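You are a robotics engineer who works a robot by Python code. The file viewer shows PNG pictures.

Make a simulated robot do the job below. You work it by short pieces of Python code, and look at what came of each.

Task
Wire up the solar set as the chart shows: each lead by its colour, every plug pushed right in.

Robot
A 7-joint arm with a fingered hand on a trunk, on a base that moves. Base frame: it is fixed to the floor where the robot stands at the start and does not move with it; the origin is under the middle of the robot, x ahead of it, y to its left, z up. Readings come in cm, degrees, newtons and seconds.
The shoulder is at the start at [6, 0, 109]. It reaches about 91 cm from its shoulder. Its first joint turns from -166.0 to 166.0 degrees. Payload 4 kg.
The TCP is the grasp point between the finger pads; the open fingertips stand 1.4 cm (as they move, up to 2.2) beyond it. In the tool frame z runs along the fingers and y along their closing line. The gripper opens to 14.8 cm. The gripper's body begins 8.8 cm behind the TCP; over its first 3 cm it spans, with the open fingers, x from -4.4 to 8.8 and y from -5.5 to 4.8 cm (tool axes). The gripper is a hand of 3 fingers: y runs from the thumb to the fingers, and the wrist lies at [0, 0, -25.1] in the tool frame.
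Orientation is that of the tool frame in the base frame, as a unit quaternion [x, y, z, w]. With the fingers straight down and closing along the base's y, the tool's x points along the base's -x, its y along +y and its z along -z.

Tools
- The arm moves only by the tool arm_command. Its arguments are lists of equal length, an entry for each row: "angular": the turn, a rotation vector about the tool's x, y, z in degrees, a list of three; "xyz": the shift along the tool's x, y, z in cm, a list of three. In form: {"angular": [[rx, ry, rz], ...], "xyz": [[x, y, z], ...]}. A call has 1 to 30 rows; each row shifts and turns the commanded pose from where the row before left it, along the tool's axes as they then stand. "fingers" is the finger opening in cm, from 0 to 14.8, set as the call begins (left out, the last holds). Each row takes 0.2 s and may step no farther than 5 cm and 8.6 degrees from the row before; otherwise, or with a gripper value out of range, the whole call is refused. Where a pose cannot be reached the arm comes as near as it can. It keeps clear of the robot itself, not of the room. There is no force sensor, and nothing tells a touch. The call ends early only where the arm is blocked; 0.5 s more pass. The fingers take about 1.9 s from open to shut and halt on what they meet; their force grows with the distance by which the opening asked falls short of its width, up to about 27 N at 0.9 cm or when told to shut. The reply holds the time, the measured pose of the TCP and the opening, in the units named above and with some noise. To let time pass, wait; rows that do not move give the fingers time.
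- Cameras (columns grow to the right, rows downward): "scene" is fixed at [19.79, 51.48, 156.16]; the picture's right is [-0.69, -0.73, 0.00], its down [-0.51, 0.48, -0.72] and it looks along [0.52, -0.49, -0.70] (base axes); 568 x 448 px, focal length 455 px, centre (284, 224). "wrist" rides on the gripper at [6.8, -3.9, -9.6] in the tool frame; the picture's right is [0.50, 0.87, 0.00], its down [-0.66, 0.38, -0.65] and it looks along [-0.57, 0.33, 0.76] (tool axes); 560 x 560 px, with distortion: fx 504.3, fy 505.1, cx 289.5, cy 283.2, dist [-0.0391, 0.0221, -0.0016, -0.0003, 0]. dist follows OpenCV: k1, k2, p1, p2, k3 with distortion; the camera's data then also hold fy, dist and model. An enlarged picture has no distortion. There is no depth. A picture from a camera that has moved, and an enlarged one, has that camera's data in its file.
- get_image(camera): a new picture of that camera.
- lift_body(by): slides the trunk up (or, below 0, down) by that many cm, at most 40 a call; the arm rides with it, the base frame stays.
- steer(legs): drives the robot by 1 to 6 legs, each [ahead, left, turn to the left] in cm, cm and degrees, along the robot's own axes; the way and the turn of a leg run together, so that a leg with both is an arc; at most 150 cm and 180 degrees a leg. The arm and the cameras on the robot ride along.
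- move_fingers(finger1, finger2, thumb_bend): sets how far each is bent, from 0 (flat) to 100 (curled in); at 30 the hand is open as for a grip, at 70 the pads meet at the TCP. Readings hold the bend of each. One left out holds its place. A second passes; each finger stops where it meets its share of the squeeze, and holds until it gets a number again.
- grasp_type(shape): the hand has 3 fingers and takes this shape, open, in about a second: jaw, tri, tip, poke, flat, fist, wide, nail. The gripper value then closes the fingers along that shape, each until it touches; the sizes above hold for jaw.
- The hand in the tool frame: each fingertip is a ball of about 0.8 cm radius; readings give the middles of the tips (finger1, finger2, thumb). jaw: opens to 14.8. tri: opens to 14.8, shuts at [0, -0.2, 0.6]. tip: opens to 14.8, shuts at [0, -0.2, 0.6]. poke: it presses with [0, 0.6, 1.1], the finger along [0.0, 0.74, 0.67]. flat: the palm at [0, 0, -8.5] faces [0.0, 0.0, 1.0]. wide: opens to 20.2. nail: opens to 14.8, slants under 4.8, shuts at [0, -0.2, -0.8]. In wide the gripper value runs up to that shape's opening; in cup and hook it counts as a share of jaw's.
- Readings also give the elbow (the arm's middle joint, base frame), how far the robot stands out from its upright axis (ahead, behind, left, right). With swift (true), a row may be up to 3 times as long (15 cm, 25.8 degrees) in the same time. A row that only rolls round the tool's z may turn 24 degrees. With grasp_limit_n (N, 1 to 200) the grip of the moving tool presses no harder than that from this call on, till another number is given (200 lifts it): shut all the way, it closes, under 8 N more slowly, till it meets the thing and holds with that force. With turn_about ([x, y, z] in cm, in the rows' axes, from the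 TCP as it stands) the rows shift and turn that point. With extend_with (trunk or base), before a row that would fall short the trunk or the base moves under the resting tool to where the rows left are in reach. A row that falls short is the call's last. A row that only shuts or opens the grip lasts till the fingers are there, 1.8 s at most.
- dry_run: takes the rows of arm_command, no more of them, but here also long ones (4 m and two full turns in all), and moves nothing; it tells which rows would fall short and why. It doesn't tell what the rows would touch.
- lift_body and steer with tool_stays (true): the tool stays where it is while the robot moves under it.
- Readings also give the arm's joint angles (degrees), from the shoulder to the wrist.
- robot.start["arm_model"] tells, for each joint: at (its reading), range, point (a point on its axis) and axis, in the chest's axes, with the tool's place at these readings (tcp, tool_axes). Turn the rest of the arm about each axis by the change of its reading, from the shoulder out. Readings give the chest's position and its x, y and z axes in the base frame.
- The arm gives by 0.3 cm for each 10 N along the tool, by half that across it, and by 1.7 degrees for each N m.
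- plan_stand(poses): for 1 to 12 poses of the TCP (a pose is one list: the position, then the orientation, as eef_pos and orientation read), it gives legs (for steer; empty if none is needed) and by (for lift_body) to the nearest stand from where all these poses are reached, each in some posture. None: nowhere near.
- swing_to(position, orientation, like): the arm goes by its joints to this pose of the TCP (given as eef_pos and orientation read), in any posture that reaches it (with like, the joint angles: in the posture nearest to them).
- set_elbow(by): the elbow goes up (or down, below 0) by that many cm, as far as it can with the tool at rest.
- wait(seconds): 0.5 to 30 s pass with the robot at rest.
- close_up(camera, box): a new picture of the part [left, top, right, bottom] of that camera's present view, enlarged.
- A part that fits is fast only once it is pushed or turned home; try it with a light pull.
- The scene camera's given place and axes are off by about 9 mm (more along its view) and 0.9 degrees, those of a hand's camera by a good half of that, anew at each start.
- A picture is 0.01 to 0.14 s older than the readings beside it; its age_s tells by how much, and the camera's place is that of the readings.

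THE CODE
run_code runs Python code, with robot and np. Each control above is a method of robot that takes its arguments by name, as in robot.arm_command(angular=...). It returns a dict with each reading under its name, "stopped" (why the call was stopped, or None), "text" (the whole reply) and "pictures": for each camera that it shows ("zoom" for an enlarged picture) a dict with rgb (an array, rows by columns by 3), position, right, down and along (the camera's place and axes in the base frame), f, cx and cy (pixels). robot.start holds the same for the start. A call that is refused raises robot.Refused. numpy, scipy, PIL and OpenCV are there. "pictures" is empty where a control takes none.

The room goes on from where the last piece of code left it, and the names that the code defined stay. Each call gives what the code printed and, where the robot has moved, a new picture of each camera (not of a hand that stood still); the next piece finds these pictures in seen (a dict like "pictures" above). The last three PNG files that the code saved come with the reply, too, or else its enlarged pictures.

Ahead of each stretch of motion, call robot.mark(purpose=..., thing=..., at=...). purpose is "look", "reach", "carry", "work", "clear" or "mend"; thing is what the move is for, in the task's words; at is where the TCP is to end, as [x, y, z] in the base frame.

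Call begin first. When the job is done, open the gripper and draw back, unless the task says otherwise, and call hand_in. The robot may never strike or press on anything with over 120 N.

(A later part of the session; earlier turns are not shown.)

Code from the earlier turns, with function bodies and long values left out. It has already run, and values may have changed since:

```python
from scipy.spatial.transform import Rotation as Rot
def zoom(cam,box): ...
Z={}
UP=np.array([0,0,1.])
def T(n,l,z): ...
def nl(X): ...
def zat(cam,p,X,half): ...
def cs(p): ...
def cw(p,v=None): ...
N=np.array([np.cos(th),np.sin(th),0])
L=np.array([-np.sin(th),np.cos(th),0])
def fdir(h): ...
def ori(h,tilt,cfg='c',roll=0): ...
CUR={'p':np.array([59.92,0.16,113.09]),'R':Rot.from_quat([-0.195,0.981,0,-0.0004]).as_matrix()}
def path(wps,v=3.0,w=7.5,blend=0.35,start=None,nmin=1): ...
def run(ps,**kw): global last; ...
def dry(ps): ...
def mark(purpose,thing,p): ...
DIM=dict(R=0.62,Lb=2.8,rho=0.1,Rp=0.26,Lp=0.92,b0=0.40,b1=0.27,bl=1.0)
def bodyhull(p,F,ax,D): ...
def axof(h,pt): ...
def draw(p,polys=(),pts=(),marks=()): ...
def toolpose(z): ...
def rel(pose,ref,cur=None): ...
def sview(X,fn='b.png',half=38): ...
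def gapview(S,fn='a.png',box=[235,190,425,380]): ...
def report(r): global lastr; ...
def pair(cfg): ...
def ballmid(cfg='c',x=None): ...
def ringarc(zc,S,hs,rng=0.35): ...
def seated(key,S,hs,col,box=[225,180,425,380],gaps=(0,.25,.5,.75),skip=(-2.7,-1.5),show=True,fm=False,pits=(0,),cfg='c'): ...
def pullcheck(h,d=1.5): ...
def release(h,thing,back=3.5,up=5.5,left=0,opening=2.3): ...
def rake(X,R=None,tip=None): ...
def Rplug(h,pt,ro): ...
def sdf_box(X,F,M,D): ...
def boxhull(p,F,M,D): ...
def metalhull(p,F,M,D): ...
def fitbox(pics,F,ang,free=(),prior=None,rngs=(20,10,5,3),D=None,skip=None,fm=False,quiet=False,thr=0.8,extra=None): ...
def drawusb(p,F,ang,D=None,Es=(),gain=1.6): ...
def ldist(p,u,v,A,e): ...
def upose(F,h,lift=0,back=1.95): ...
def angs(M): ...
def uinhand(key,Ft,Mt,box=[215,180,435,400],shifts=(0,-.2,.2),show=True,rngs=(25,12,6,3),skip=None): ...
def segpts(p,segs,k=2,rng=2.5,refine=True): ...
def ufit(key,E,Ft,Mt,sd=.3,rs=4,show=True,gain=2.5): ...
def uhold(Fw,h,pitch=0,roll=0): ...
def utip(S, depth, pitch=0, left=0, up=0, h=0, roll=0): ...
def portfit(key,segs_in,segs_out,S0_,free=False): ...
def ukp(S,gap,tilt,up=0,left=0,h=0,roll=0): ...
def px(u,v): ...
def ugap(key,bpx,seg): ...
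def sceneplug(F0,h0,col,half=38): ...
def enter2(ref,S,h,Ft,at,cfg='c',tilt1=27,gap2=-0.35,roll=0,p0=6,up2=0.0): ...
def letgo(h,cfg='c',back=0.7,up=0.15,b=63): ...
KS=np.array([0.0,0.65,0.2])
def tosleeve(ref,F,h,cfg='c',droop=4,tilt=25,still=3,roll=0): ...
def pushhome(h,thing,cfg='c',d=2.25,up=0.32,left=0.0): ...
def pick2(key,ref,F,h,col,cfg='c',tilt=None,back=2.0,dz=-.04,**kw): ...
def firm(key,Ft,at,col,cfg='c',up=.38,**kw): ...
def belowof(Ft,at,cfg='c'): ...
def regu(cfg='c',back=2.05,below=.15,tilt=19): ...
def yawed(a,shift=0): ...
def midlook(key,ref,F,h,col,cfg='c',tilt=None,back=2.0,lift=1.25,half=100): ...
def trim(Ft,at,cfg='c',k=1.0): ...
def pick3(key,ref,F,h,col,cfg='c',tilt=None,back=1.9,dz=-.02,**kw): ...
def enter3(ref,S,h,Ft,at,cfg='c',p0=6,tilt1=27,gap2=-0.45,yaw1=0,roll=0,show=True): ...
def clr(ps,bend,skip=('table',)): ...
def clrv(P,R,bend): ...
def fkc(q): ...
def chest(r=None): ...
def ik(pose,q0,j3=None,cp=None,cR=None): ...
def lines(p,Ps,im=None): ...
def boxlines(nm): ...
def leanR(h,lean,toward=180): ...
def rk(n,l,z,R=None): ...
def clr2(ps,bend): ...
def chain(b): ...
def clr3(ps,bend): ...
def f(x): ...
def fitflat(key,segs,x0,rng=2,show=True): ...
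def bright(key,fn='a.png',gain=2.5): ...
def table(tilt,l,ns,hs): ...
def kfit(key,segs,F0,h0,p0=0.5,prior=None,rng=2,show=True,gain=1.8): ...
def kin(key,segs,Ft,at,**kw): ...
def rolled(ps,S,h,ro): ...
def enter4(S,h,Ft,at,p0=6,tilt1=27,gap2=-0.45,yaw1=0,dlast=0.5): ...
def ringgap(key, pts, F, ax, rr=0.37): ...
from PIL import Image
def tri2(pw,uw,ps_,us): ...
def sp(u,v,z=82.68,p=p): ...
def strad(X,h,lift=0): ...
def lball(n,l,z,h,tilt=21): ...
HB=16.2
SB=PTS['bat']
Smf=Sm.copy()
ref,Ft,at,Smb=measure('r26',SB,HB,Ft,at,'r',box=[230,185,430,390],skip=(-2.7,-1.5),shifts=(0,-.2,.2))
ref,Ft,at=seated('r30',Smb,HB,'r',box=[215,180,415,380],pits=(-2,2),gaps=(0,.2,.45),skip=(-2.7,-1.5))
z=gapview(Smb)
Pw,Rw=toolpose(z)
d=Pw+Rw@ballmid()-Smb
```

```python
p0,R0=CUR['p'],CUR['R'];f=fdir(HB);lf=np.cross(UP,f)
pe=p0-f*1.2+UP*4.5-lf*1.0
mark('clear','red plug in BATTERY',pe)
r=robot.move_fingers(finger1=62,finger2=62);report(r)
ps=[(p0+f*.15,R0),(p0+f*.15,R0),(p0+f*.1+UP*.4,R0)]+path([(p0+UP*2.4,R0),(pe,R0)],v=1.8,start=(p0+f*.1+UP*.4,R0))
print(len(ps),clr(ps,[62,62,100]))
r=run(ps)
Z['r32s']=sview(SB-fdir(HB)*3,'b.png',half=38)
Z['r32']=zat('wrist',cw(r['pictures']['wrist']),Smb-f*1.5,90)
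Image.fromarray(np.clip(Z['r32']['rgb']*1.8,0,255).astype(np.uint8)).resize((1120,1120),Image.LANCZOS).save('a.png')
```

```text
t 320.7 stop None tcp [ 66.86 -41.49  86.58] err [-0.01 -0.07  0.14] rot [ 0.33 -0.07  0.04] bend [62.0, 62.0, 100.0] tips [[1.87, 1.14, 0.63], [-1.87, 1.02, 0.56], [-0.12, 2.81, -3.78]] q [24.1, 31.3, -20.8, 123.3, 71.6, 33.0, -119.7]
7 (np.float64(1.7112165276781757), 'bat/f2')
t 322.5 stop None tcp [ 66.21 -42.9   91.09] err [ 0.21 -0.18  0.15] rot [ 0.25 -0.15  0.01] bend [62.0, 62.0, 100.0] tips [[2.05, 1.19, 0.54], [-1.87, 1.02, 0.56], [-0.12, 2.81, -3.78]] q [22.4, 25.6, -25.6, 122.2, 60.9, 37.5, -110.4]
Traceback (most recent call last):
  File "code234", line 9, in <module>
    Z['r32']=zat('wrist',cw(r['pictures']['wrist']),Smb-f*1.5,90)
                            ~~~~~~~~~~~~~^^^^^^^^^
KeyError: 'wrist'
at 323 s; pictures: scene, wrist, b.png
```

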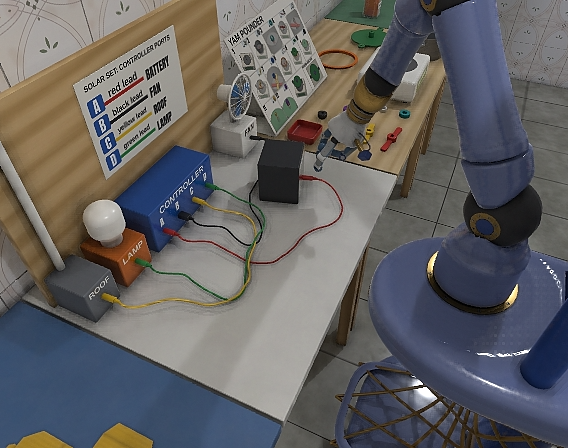

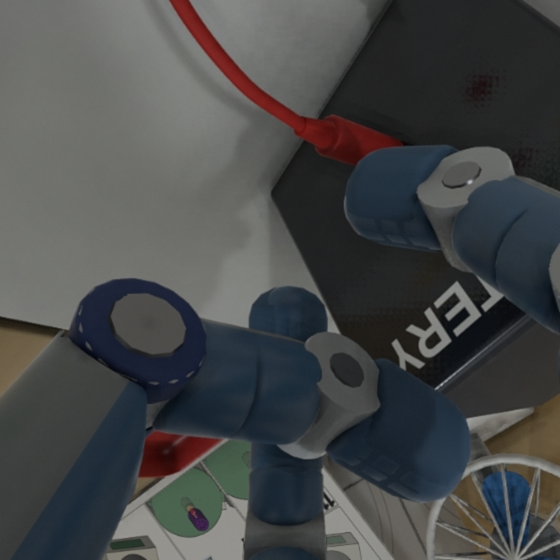

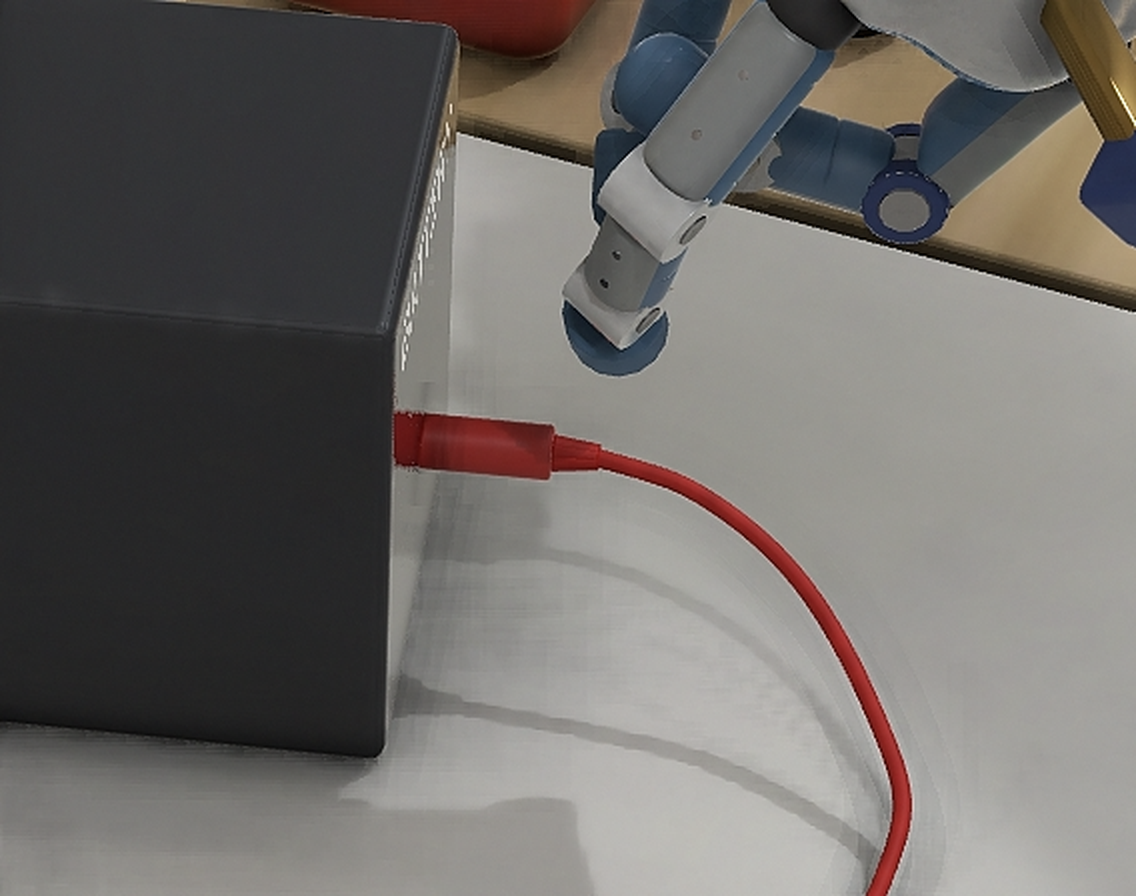

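```python
Z['fan_s3']=sview(Smf-N*2,'b.png',half=25)
Rs=ori(0,25,'c',21);AX=np.cross(np.cross(fdir(0),-Rs[:,2]),fdir(0));AX/=np.linalg.norm(AX);print('lateral axis',nl(AX))
slv=T(91.4-0.4-3.4,-50.8,86.72)
gs=(slv-Rs@KS,Rs);hov=(gs[0]+AX*2.6-N*.3,Rs)
p0,R0=CUR['p'],CUR['R']
Rm=(Rot.from_matrix(R0)*Rot.from_rotvec(Rot.from_matrix(R0.T@Rs).as_rotvec()*.55)).as_matrix()
ps=path([(T(66.5,-48,93.5),Rm),(T(73,-51.5,94),Rs),(T(84,-52.5,92.8),Rs),hov],v=3.5,w=7.5,blend=.25)
for q in ps+[gs]: print(nl(q[0]),'%.1f %s'%clr([q],[62,62,100]))
dry(ps+[gs])
```

```text
lateral axis [ 0.   -0.36  0.93]
[ 66.06 -43.36  91.25] 3.2 bat/f1
[ 66.24 -45.23  92.16] 3.4 bat/f1
[ 67.14 -47.6   93.18] 3.2 bat/f1
[ 69.3  -49.5   93.71] 2.1 bat/f1
[ 72.28 -50.89  93.85] 3.0 bat/f1
[ 75.45 -51.69  93.72] 4.6 bat/f1
[ 78.76 -52.02  93.37] 5.7 bat/f1
[ 82.   -52.27  92.87] 4.4 eas/f2
[ 84.66 -52.17  91.42] 2.0 eas/f2
[ 86.16 -51.84  89.73] 0.9 eas/f2
[ 86.63 -51.7   89.06] 0.7 eas/f2
[ 86.93 -50.77  86.63] 1.4 eas/f2
12 rows every row is in reach
fingertips at the last pose, as now bent (base frame): [[100.1, -13.7, 87.4], [101.4, -17.1, 85.9], [101.0, -17.1, 91.0]]
at 323 s; pictures: scene, wrist, b.png
```

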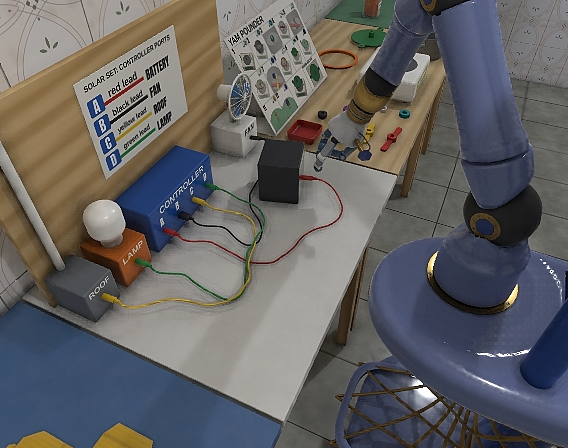

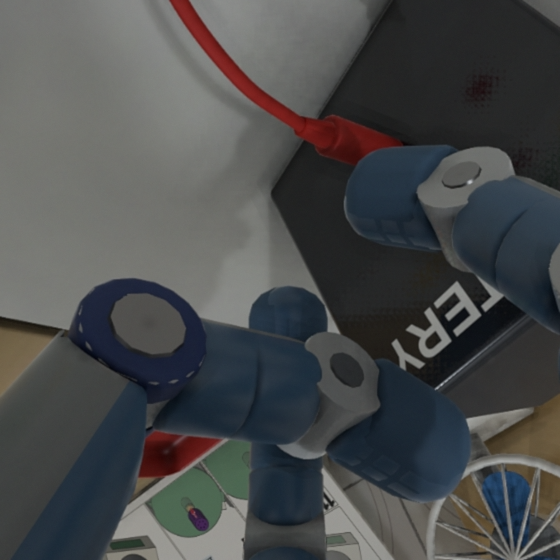

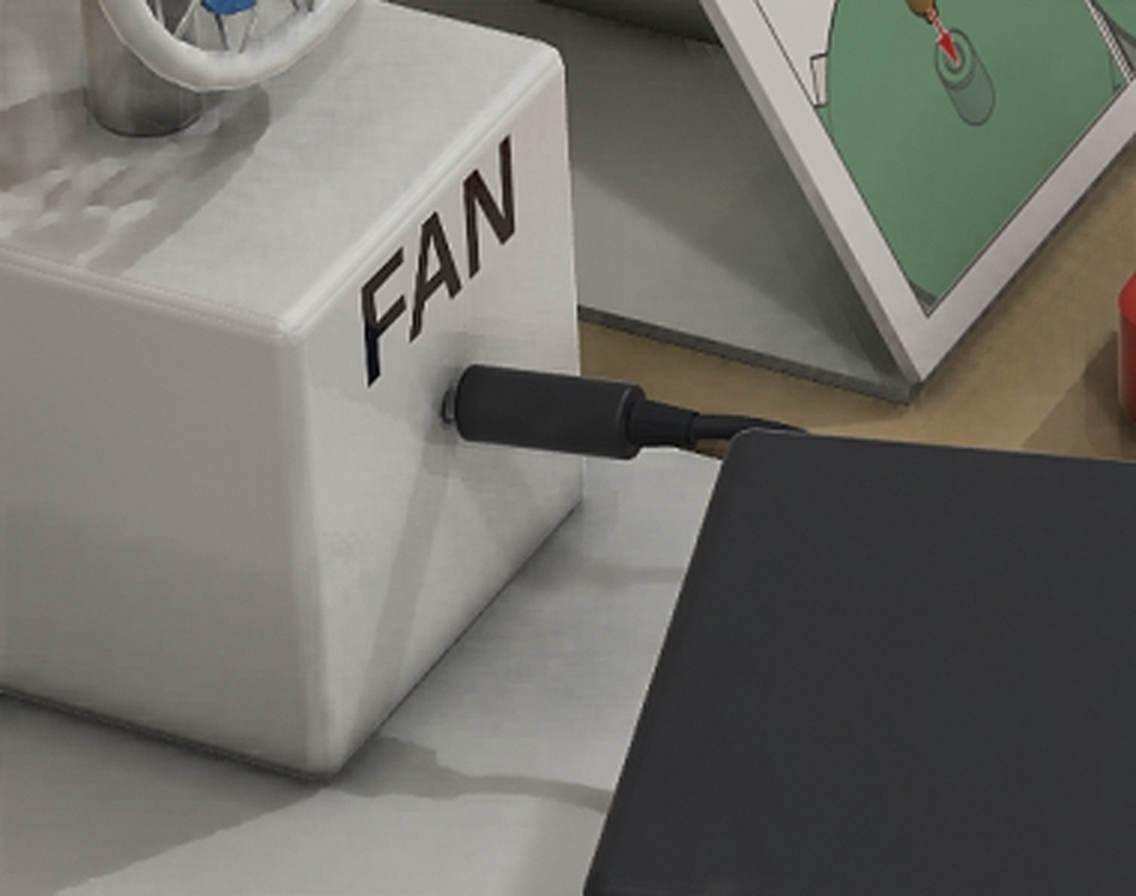

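```python
slv=T(91.4-0.4-3.4,-50.85,86.82)
gs=(slv-Rs@KS,Rs);hov=(gs[0]+AX*1.7-N*.1,Rs)
ps=path([(T(66.5,-48,93.5),Rm),(T(73,-51.5,94),Rs),(T(83.5,-52.3,92.6),Rs),(gs[0]+AX*3.4-N*.7,Rs),hov],v=3.5,w=7.5,blend=.2)
print(len(ps),clr(ps,[62,62,100]))
mark('mend','black plug at FAN, backed out',gs[0])
r=run(ps)
Z['b20']=zoom('wrist',[240,140,460,360]);bright('b20','a.png',2.4)
Z['b20s']=sview(Smf-N*2,'b.png',half=25)
```

```text
11 (np.float64(0.7952580635265345), 'eas/f2')
t 325.1 stop None tcp [ 86.84 -51.62  88.36] err [ 0.01 -0.19  0.04] rot [0.3  0.06 0.01] bend [62.0, 62.0, 100.0] tips [[2.05, 1.19, 0.54], [-1.87, 1.02, 0.56], [-0.12, 2.81, -3.78]] q [30.7, 65.8, -24.3, 52.5, 59.3, 68.9, -59.5]
at 325 s; pictures: scene, wrist, a.png, b.png
```

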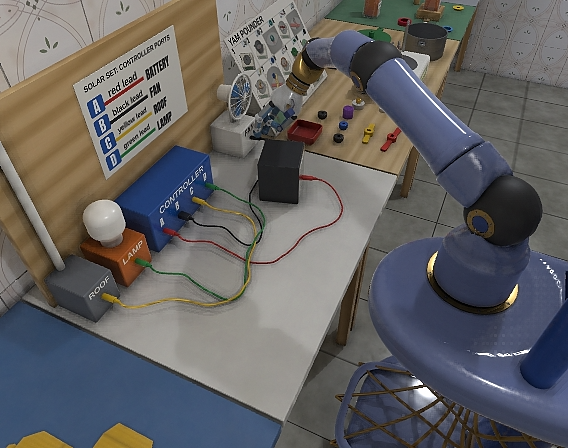

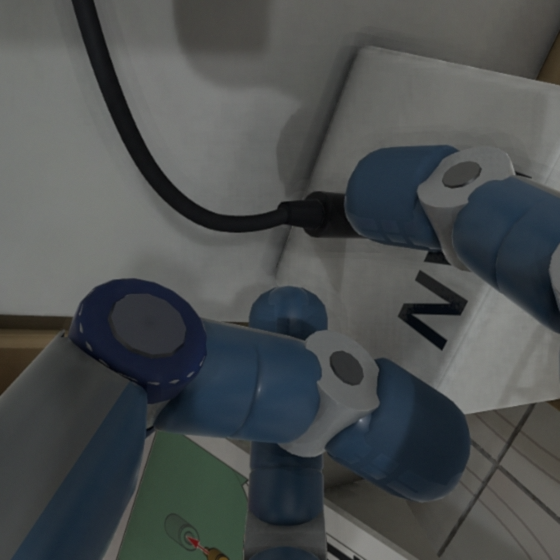

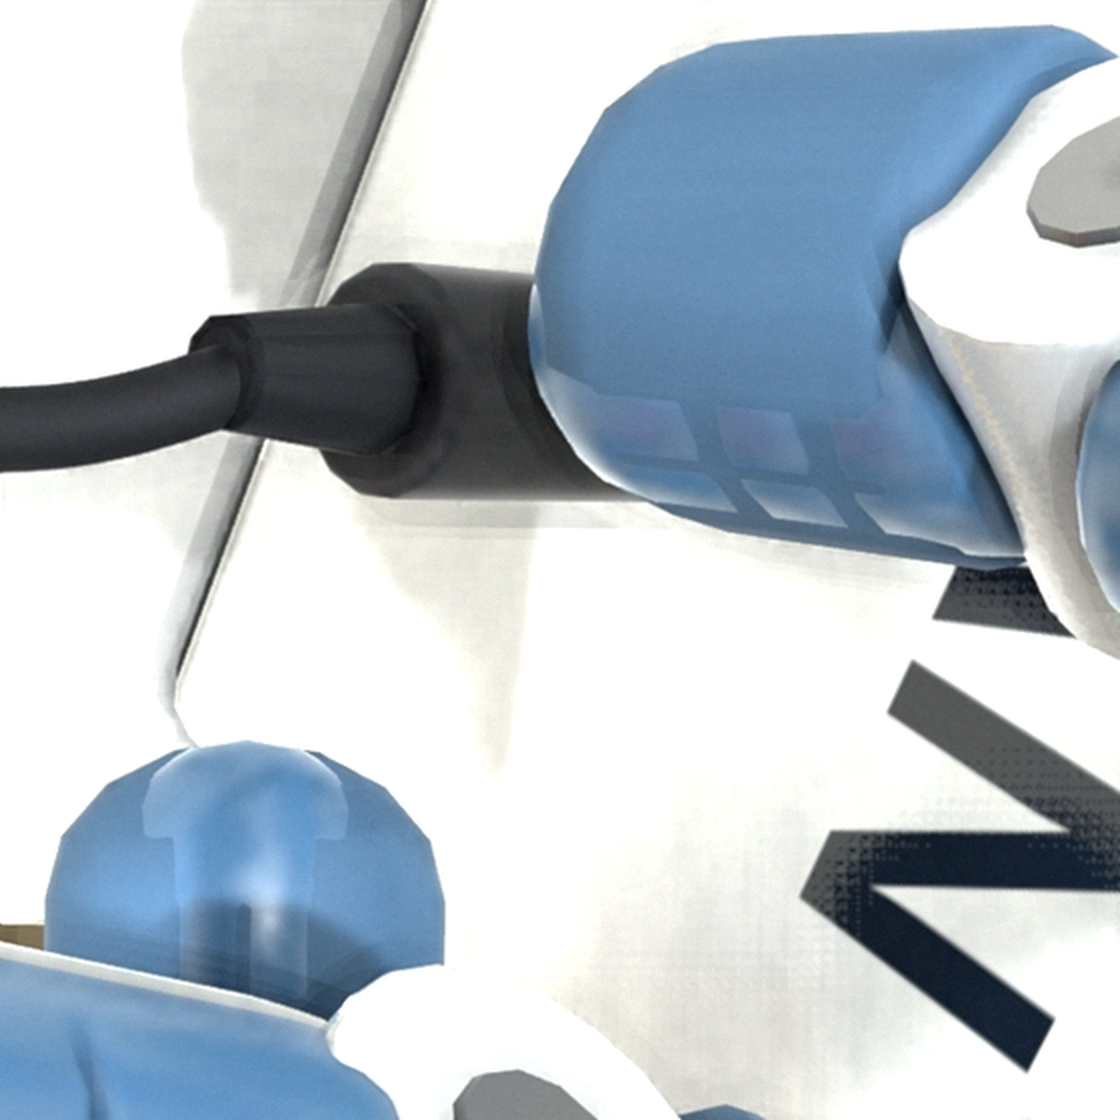

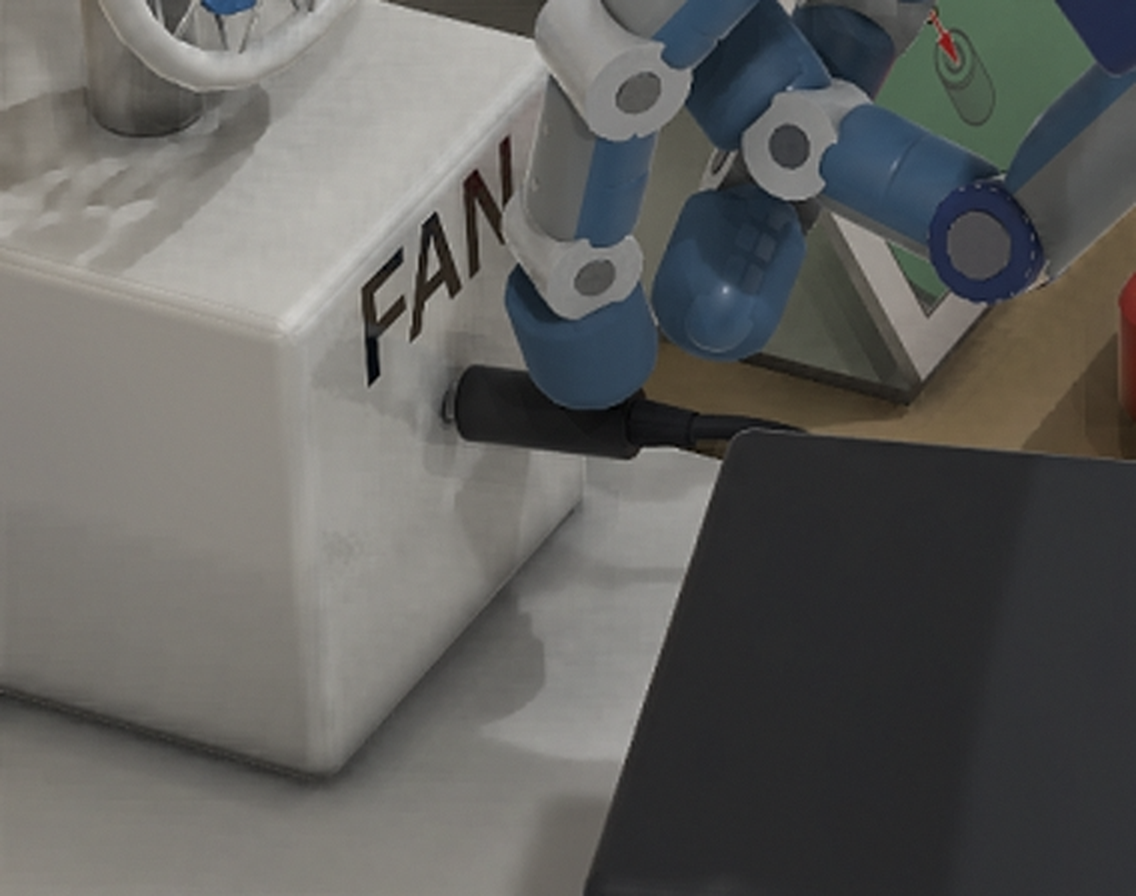

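```python
pw=cw(Z['b20']);ps_=cs(Z['fan_s3'])
cv=lambda u,v:(np.array([u,v])+.5)/2-.5
A,B=tri2(pw,cv(216,373),ps_,cv(695,430));print('tail',nl(A),nl(B))
A2,B2=tri2(pw,cv(378,380),ps_,cv(632,422));print('rear',nl(A2),nl(B2))
# when home (b16)
A3,B3=tri2(cw(Z['b16']),cv(88,455),cs(Z['b16s']),cv(657,459));print('home tail',nl(A3),nl(B3))
ref,F,h,pt=kfit('b20',[(405,264,525,273),(400,497,605,499),(328,300,345,282),(348,279,370,266),(326,460,338,478),(345,484,380,495)],T(90.95,-50.45,86.55),6,-3,prior=lambda x:[(x[:3]-T(90.98,-50.47,86.55))/.15][0],gain=2.2)
print('sleeve',nl(F-axof(h,pt)*3.4),'tail',nl(F-axof(h,pt)*3.82),'tool',nl(ref[0]),nl(CUR['p']))
```

```text
tail [ 87.27 -50.8   87.1 ] [ 87.18 -50.8   87.03]
rear [ 88.29 -50.69  87.03] [ 88.21 -50.68  86.96]
home tail [ 87.53 -50.37  86.56] [ 87.63 -50.37  86.63]
F [ 91.15 -50.49  86.59] h 4.5 pitch -7.4 med 0.24
sleeve [ 87.79 -50.75  87.03] tail [ 87.38 -50.78  87.08] tool [ 86.83 -51.39  88.45] [ 86.83 -51.43  88.32]
at 325 s; pictures: a.png
```

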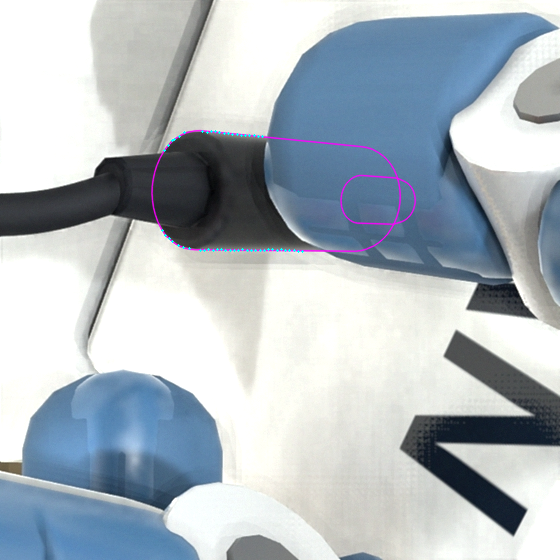

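```python
slv=T(87.7,-50.75,87.0)
gs=rel((slv-Rs@np.array([0,.65,.25]),Rs),ref);print(nl(gs[0]))
r=run(path([gs],v=.8))
Z['b21']=zoom('wrist',[240,170,460,390])
r=robot.move_fingers(**pair('c'));report(r)
p0,R0=CUR['p'],CUR['R'];d=N*.25+L*.38-UP*.42
r=run([(p0+d*k,R0) for k in(.35,.75,1)])
Z['b22']=zoom('wrist',[235,190,425,380]);p=cw(Z['b22'])
im=draw({'rgb':np.clip(p['rgb'].astype(float)*2.2,0,255).astype(np.uint8)},[bodyhull(p,Smf-N*.2,fdir(0),DIM)])
Image.fromarray(im).resize((1120,1120),Image.LANCZOS).save('a.png')
Z['b22s']=sview(Smf-N*2,'b.png',half=25)
Pw,Rw=toolpose(Z['b22']);print(nl(CUR['p']),nl(Pw),nl(Pw+Rw@ballmid()-Smf))
```

```text
[ 87.01 -50.77  86.82]
t 326.1 stop None tcp [ 87.14 -50.91  86.88] err [ 0.13 -0.13  0.06] rot [ 0.07 -0.26  0.15] bend [62.0, 62.0, 100.0] tips [[2.05, 1.19, 0.54], [-1.87, 1.02, 0.56], [-0.12, 2.81, -3.78]] q [29.9, 66.1, -23.6, 54.6, 59.9, 66.2, -60.9]
t 327.4 stop None tcp [ 87.19 -50.88  86.88] err [ 0.18 -0.11  0.06] rot [ 0.07 -0.26  0.15] bend [70.0, 71.0, 100.0] tips [[1.0, 0.44, 0.12], [-0.9, 0.38, 0.16], [-0.03, 2.72, -3.9]] q [29.9, 66.2, -23.6, 54.5, 59.8, 66.2, -60.9]
t 328.3 stop None tcp [ 87.25 -50.61  86.44] err [-0.   -0.21  0.04] rot [ 0.07 -0.26  0.15] bend [71.0, 71.0, 100.0] tips [[0.88, 0.37, 0.23], [-0.91, 0.3, 0.23], [0.04, 2.67, -4.0]] q [29.6, 66.3, -23.4, 54.8, 59.9, 65.7, -61.0]
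[ 87.26 -50.39  86.4 ] [ 87.22 -50.48  86.55] [-3.65 -0.09 -0.02]
at 328 s; pictures: scene, wrist, a.png, b.png
```

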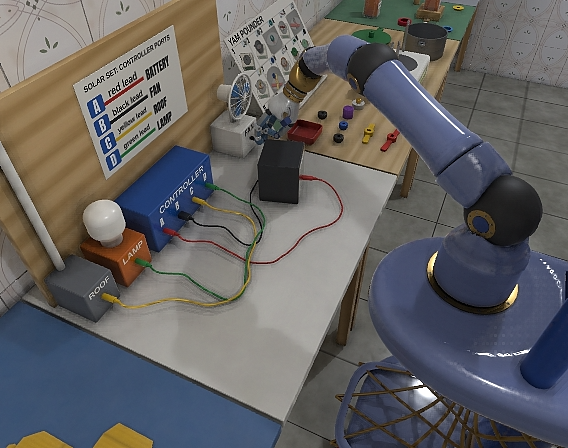

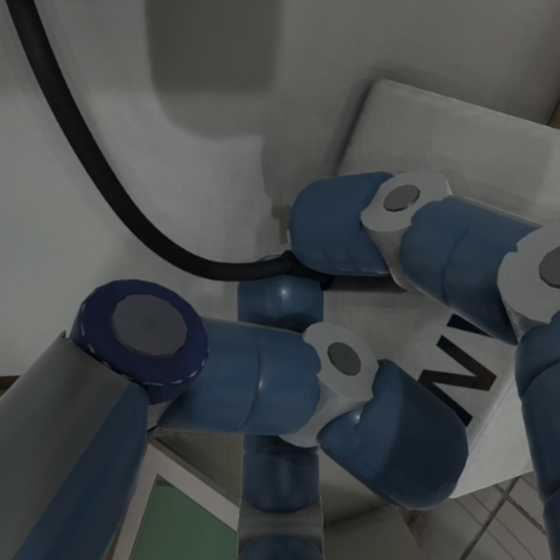

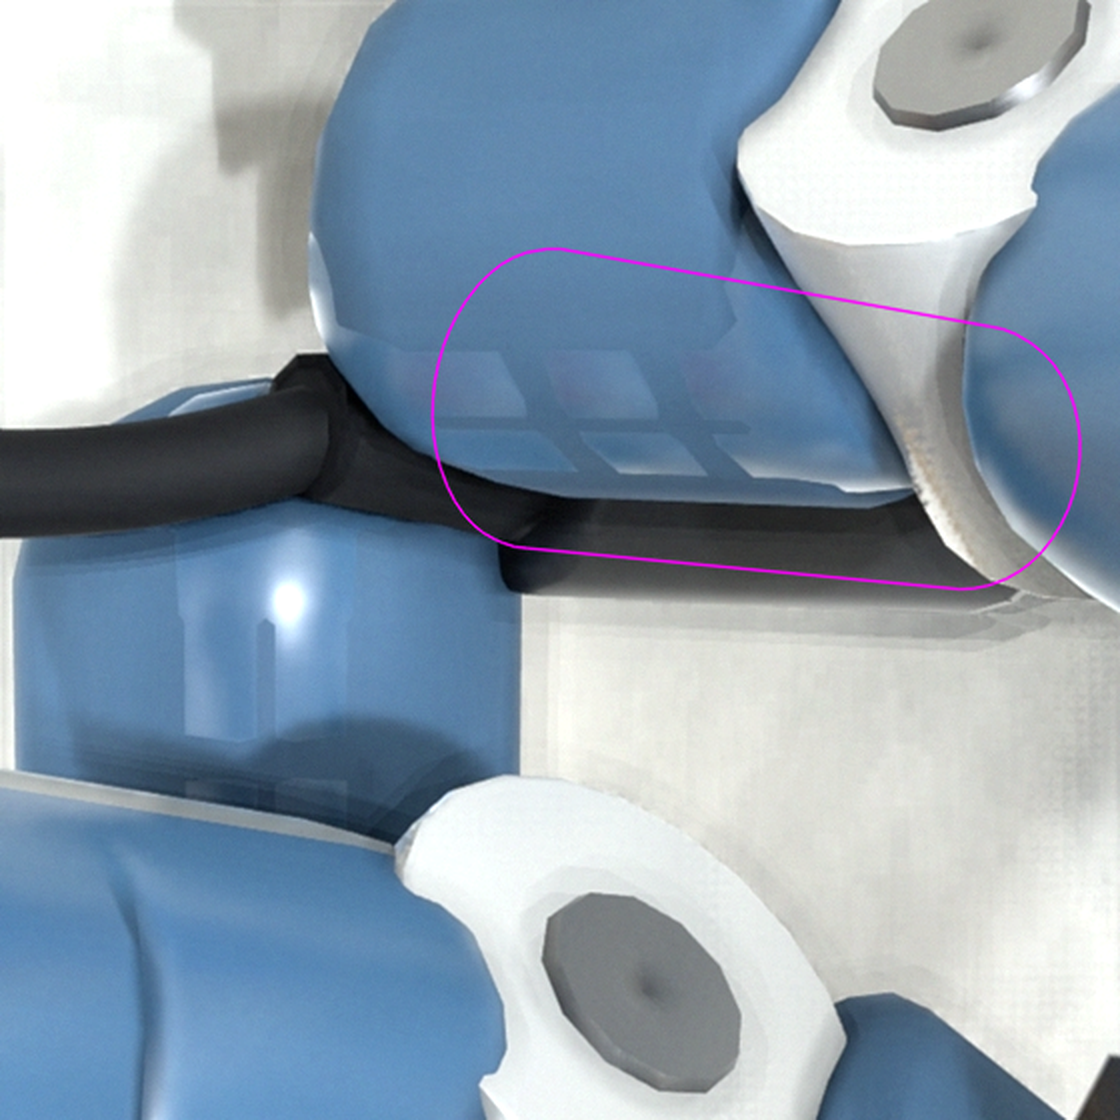

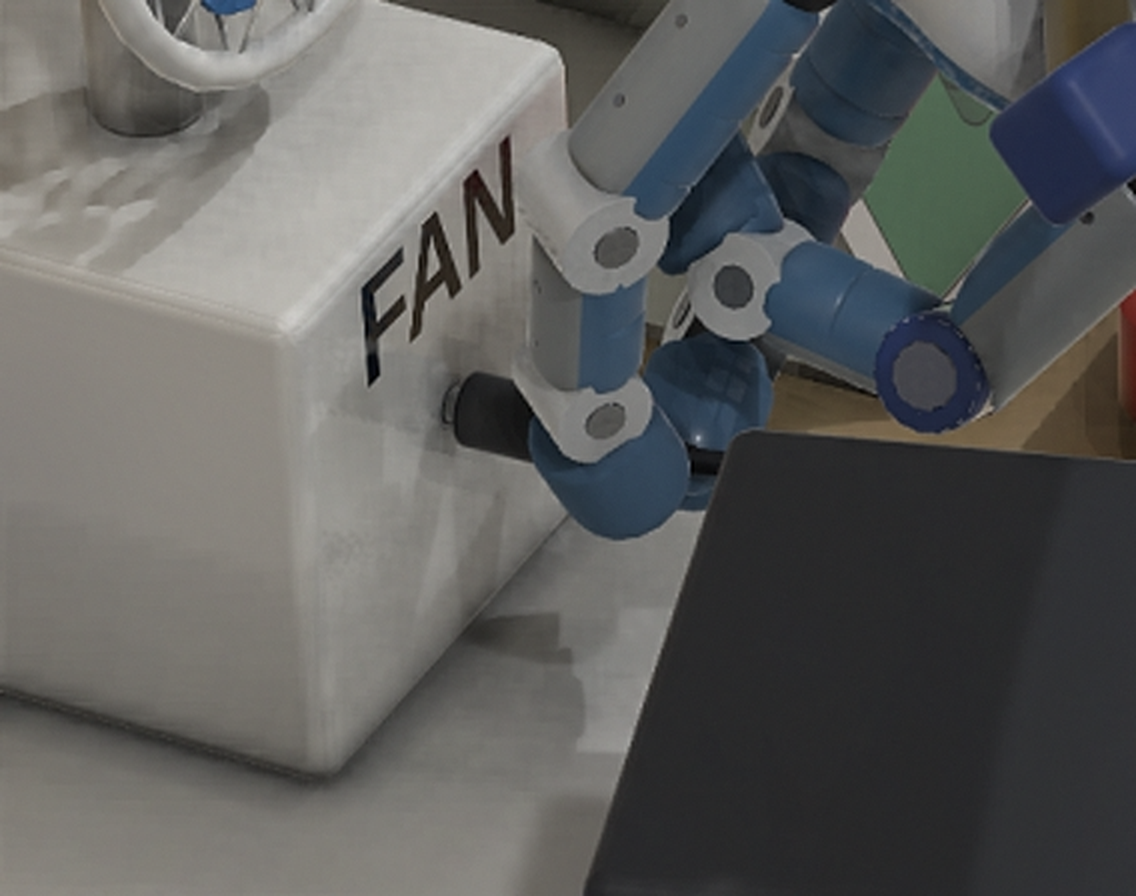

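```python
p0,R0=CUR['p'],CUR['R'];PUSH0=p0.copy();d=N*2.0+L*.35-UP*.08
mark('work','black plug into FAN',p0+d)
r=run([(p0+N*2.0*k+(L*.35-UP*.08)*u,R0) for k,u in((.12,.3),(.32,.5),(.52,.65),(.72,.8),(.88,.92),(1,1))])
Z['b23']=zoom('wrist',[235,190,425,380]);p=cw(Z['b23'])
im=draw({'rgb':np.clip(p['rgb'].astype(float)*2.2,0,255).astype(np.uint8)},[bodyhull(p,Smf+N*.15,fdir(0),DIM)])
Image.fromarray(im).resize((1120,1120),Image.LANCZOS).save('a.png')
Z['b23s']=sview(Smf-N*2,'b.png',half=25)
Pw,Rw=toolpose(Z['b23']);print(nl(CUR['p']),nl(Pw),nl(Pw+Rw@ballmid()-Smf))
```

```text
t 329.8 stop None tcp [ 88.72 -50.33  86.52] err [-0.53 -0.29  0.2 ] rot [0.05 0.15 0.29] bend [73.0, 73.0, 100.0] tips [[0.84, -0.49, -0.19], [-1.0, -0.47, -0.01], [-0.02, 2.68, -4.29]] q [29.5, 69.3, -23.6, 48.3, 58.9, 67.2, -56.7]
[ 89.26 -50.04  86.32] [ 88.72 -50.26  86.51] [-3.04  0.09 -0.13]
at 330 s; pictures: scene, wrist, a.png, b.png
```

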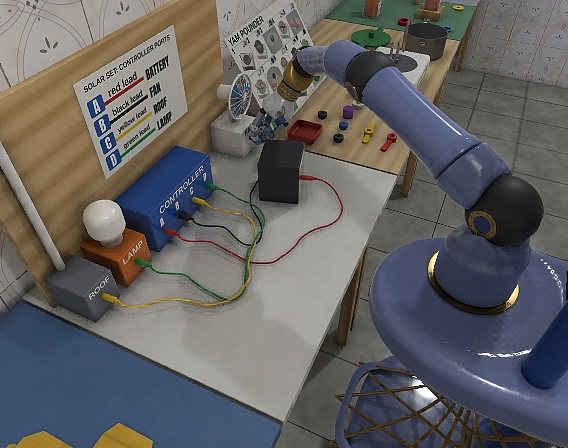

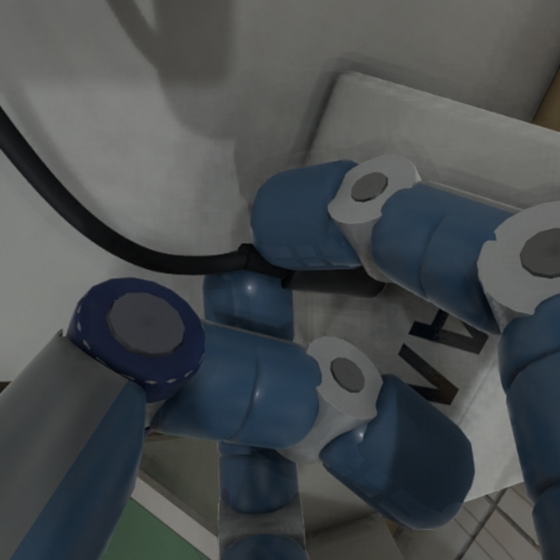

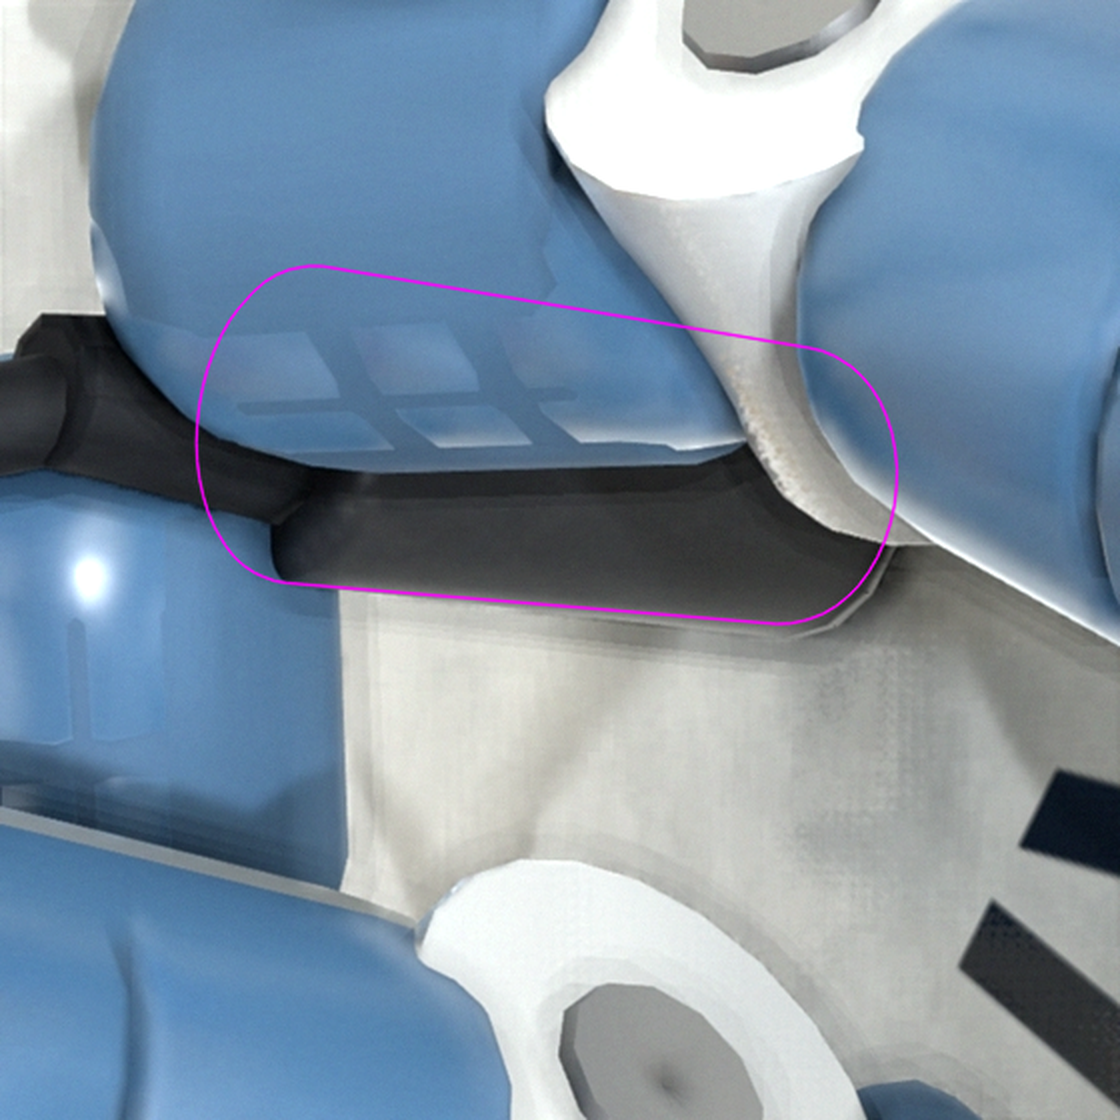

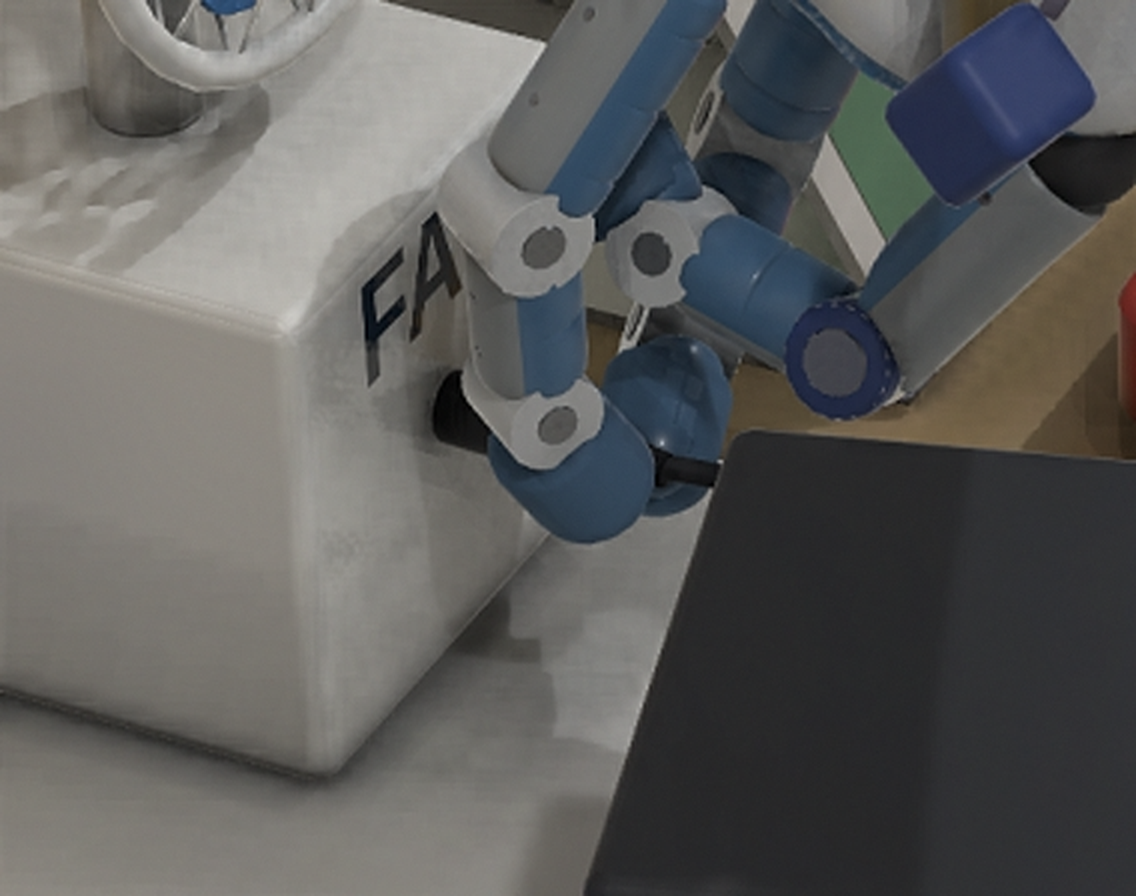

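```python
p0,R0=CUR['p'],CUR['R'];d=-N*2.0-L*.3+UP*.05
mark('work','black plug in FAN (light pull)',p0+d)
r=run([(p0+d*k,R0) for k in(.35,.7,.9,1)])
Z['b24']=zoom('wrist',[250,190,440,380]);p=cw(Z['b24'])
im=draw({'rgb':np.clip(p['rgb'].astype(float)*2.2,0,255).astype(np.uint8)},[bodyhull(p,Smf+N*.15,fdir(0),DIM)])
Image.fromarray(im).resize((1120,1120),Image.LANCZOS).save('a.png')
Z['b24s']=sview(Smf-N*2,'b.png',half=25)
Pw,Rw=toolpose(Z['b24']);print(nl(CUR['p']),nl(Pw),nl(Pw+Rw@ballmid()-Smf))
```

```text
t 331.0 stop None tcp [ 87.42 -50.36  86.43] err [ 0.17 -0.02  0.06] rot [ 0.07 -0.1   0.25] bend [70.0, 70.0, 100.0] tips [[0.94, 0.45, 0.29], [-0.92, 0.34, 0.19], [0.03, 2.79, -4.16]] q [28.7, 66.8, -25.2, 54.5, 61.6, 66.3, -61.1]
[ 87.26 -50.34  86.37] [ 87.42 -50.23  86.43] [-3.4   0.18 -0.12]
at 331 s; pictures: scene, wrist, a.png, b.png
```

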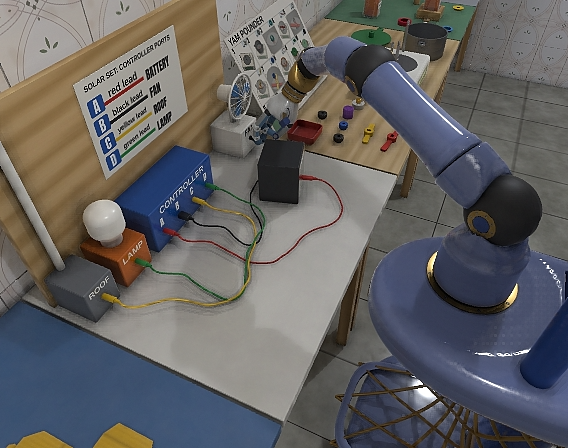

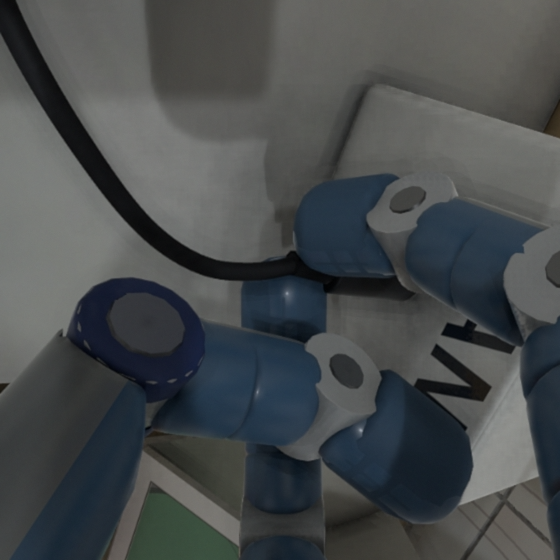

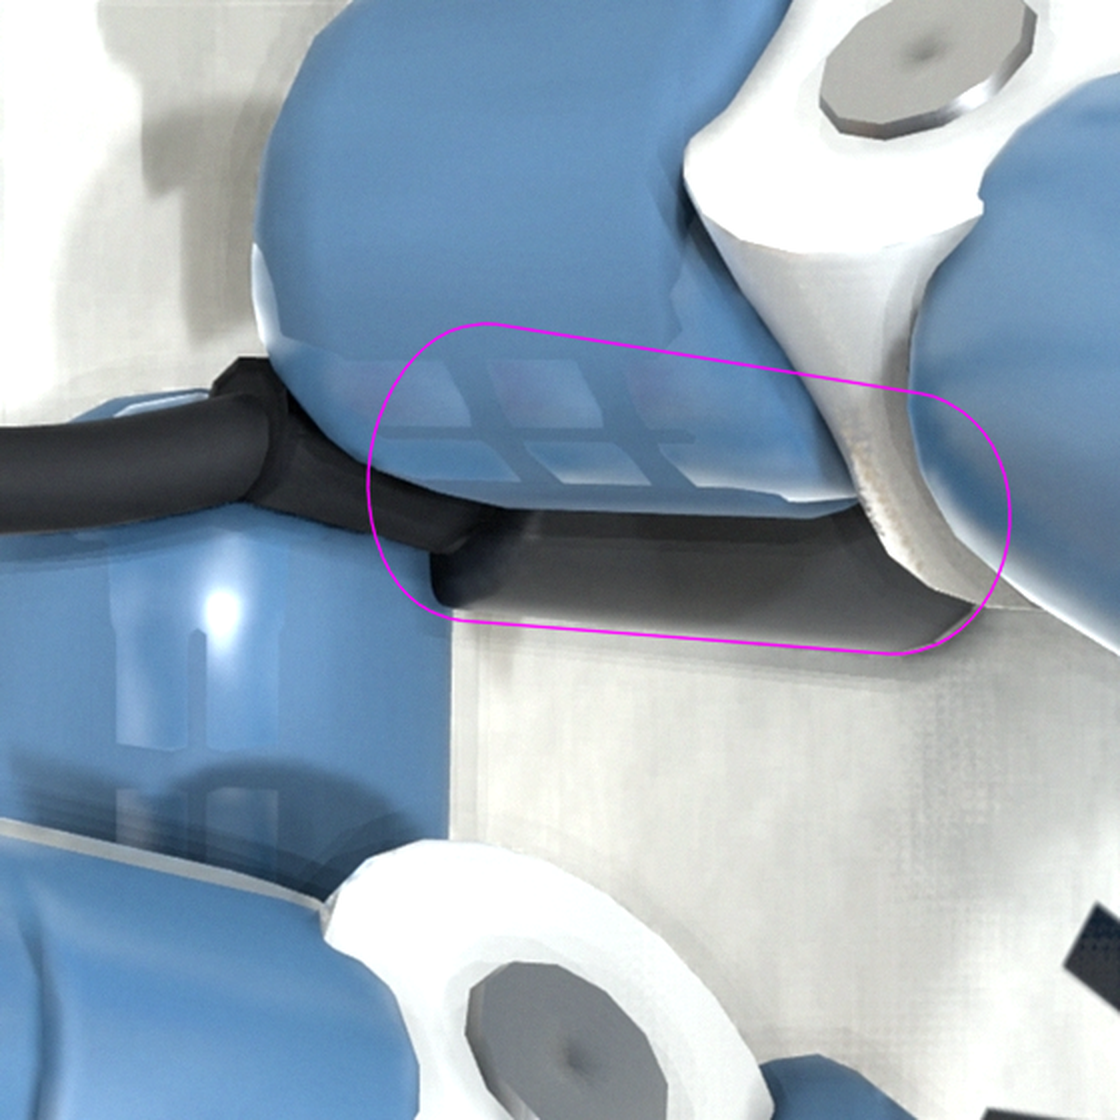

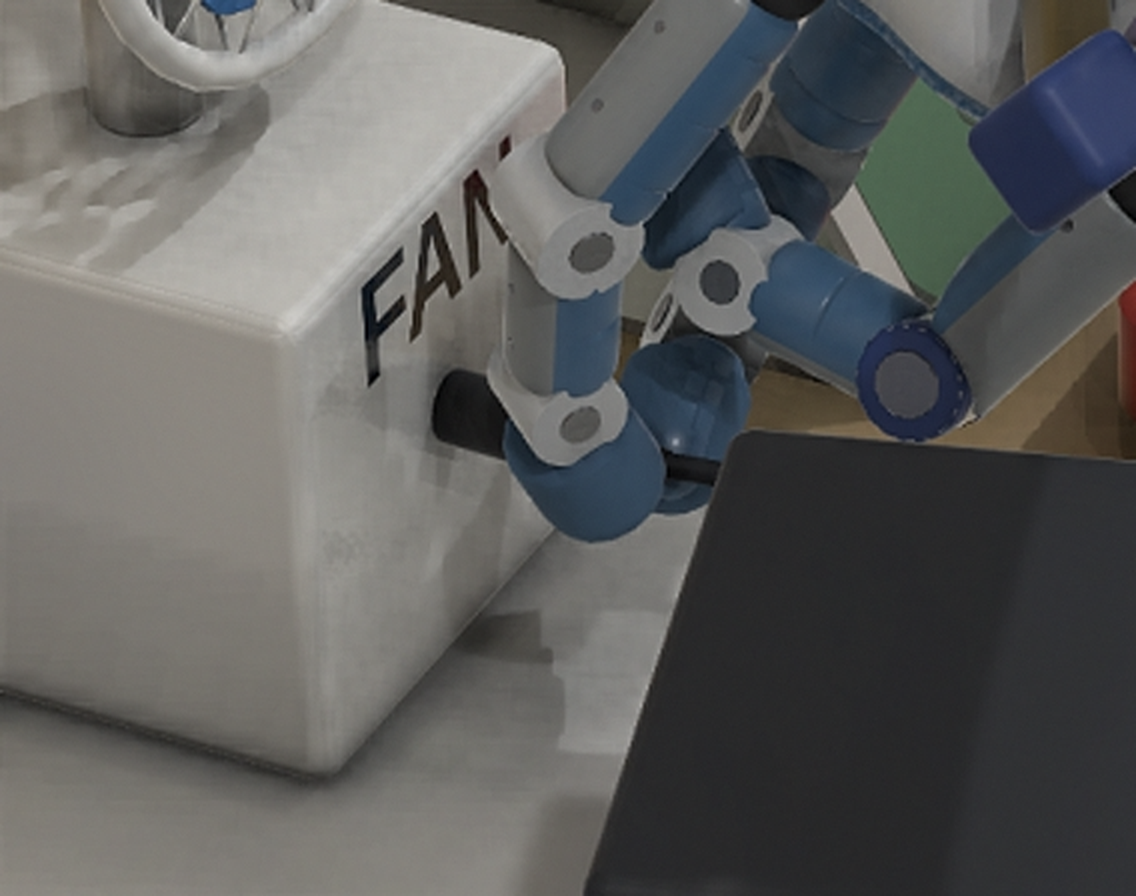

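```python
mark('clear','black plug in FAN',CUR['p']+AX*3)
r=robot.move_fingers(finger1=62,finger2=62);report(r)
Z['b25']=zoom('wrist',[250,170,460,380]);p=cw(Z['b25'])
im=draw({'rgb':np.clip(p['rgb'].astype(float)*2.2,0,255).astype(np.uint8)},[bodyhull(p,Smf+N*.15,fdir(0),DIM)])
Image.fromarray(im).resize((1120,1120),Image.LANCZOS).save('a.png')
Z['b25s']=sview(Smf-N*2,'b.png',half=25)
Pw,Rw=toolpose(Z['b25']);print(nl(CUR['p']),nl(Pw),nl(Pw+Rw@ballmid()-Smf))
```

```text
t 332.3 stop None tcp [ 87.43 -50.37  86.3 ] err [ 0.18 -0.02 -0.07] rot [ 0.11 -0.08  0.1 ] bend [62.0, 62.0, 100.0] tips [[2.0, 1.11, 0.56], [-1.95, 1.06, 0.53], [0.02, 2.72, -3.89]] q [28.7, 66.8, -25.3, 54.6, 61.5, 66.4, -61.1]
[ 87.26 -50.34  86.37] [ 87.24 -50.32  86.37] [-2.82  0.1  -0.16]
at 332 s; pictures: scene, wrist, a.png, b.png
```

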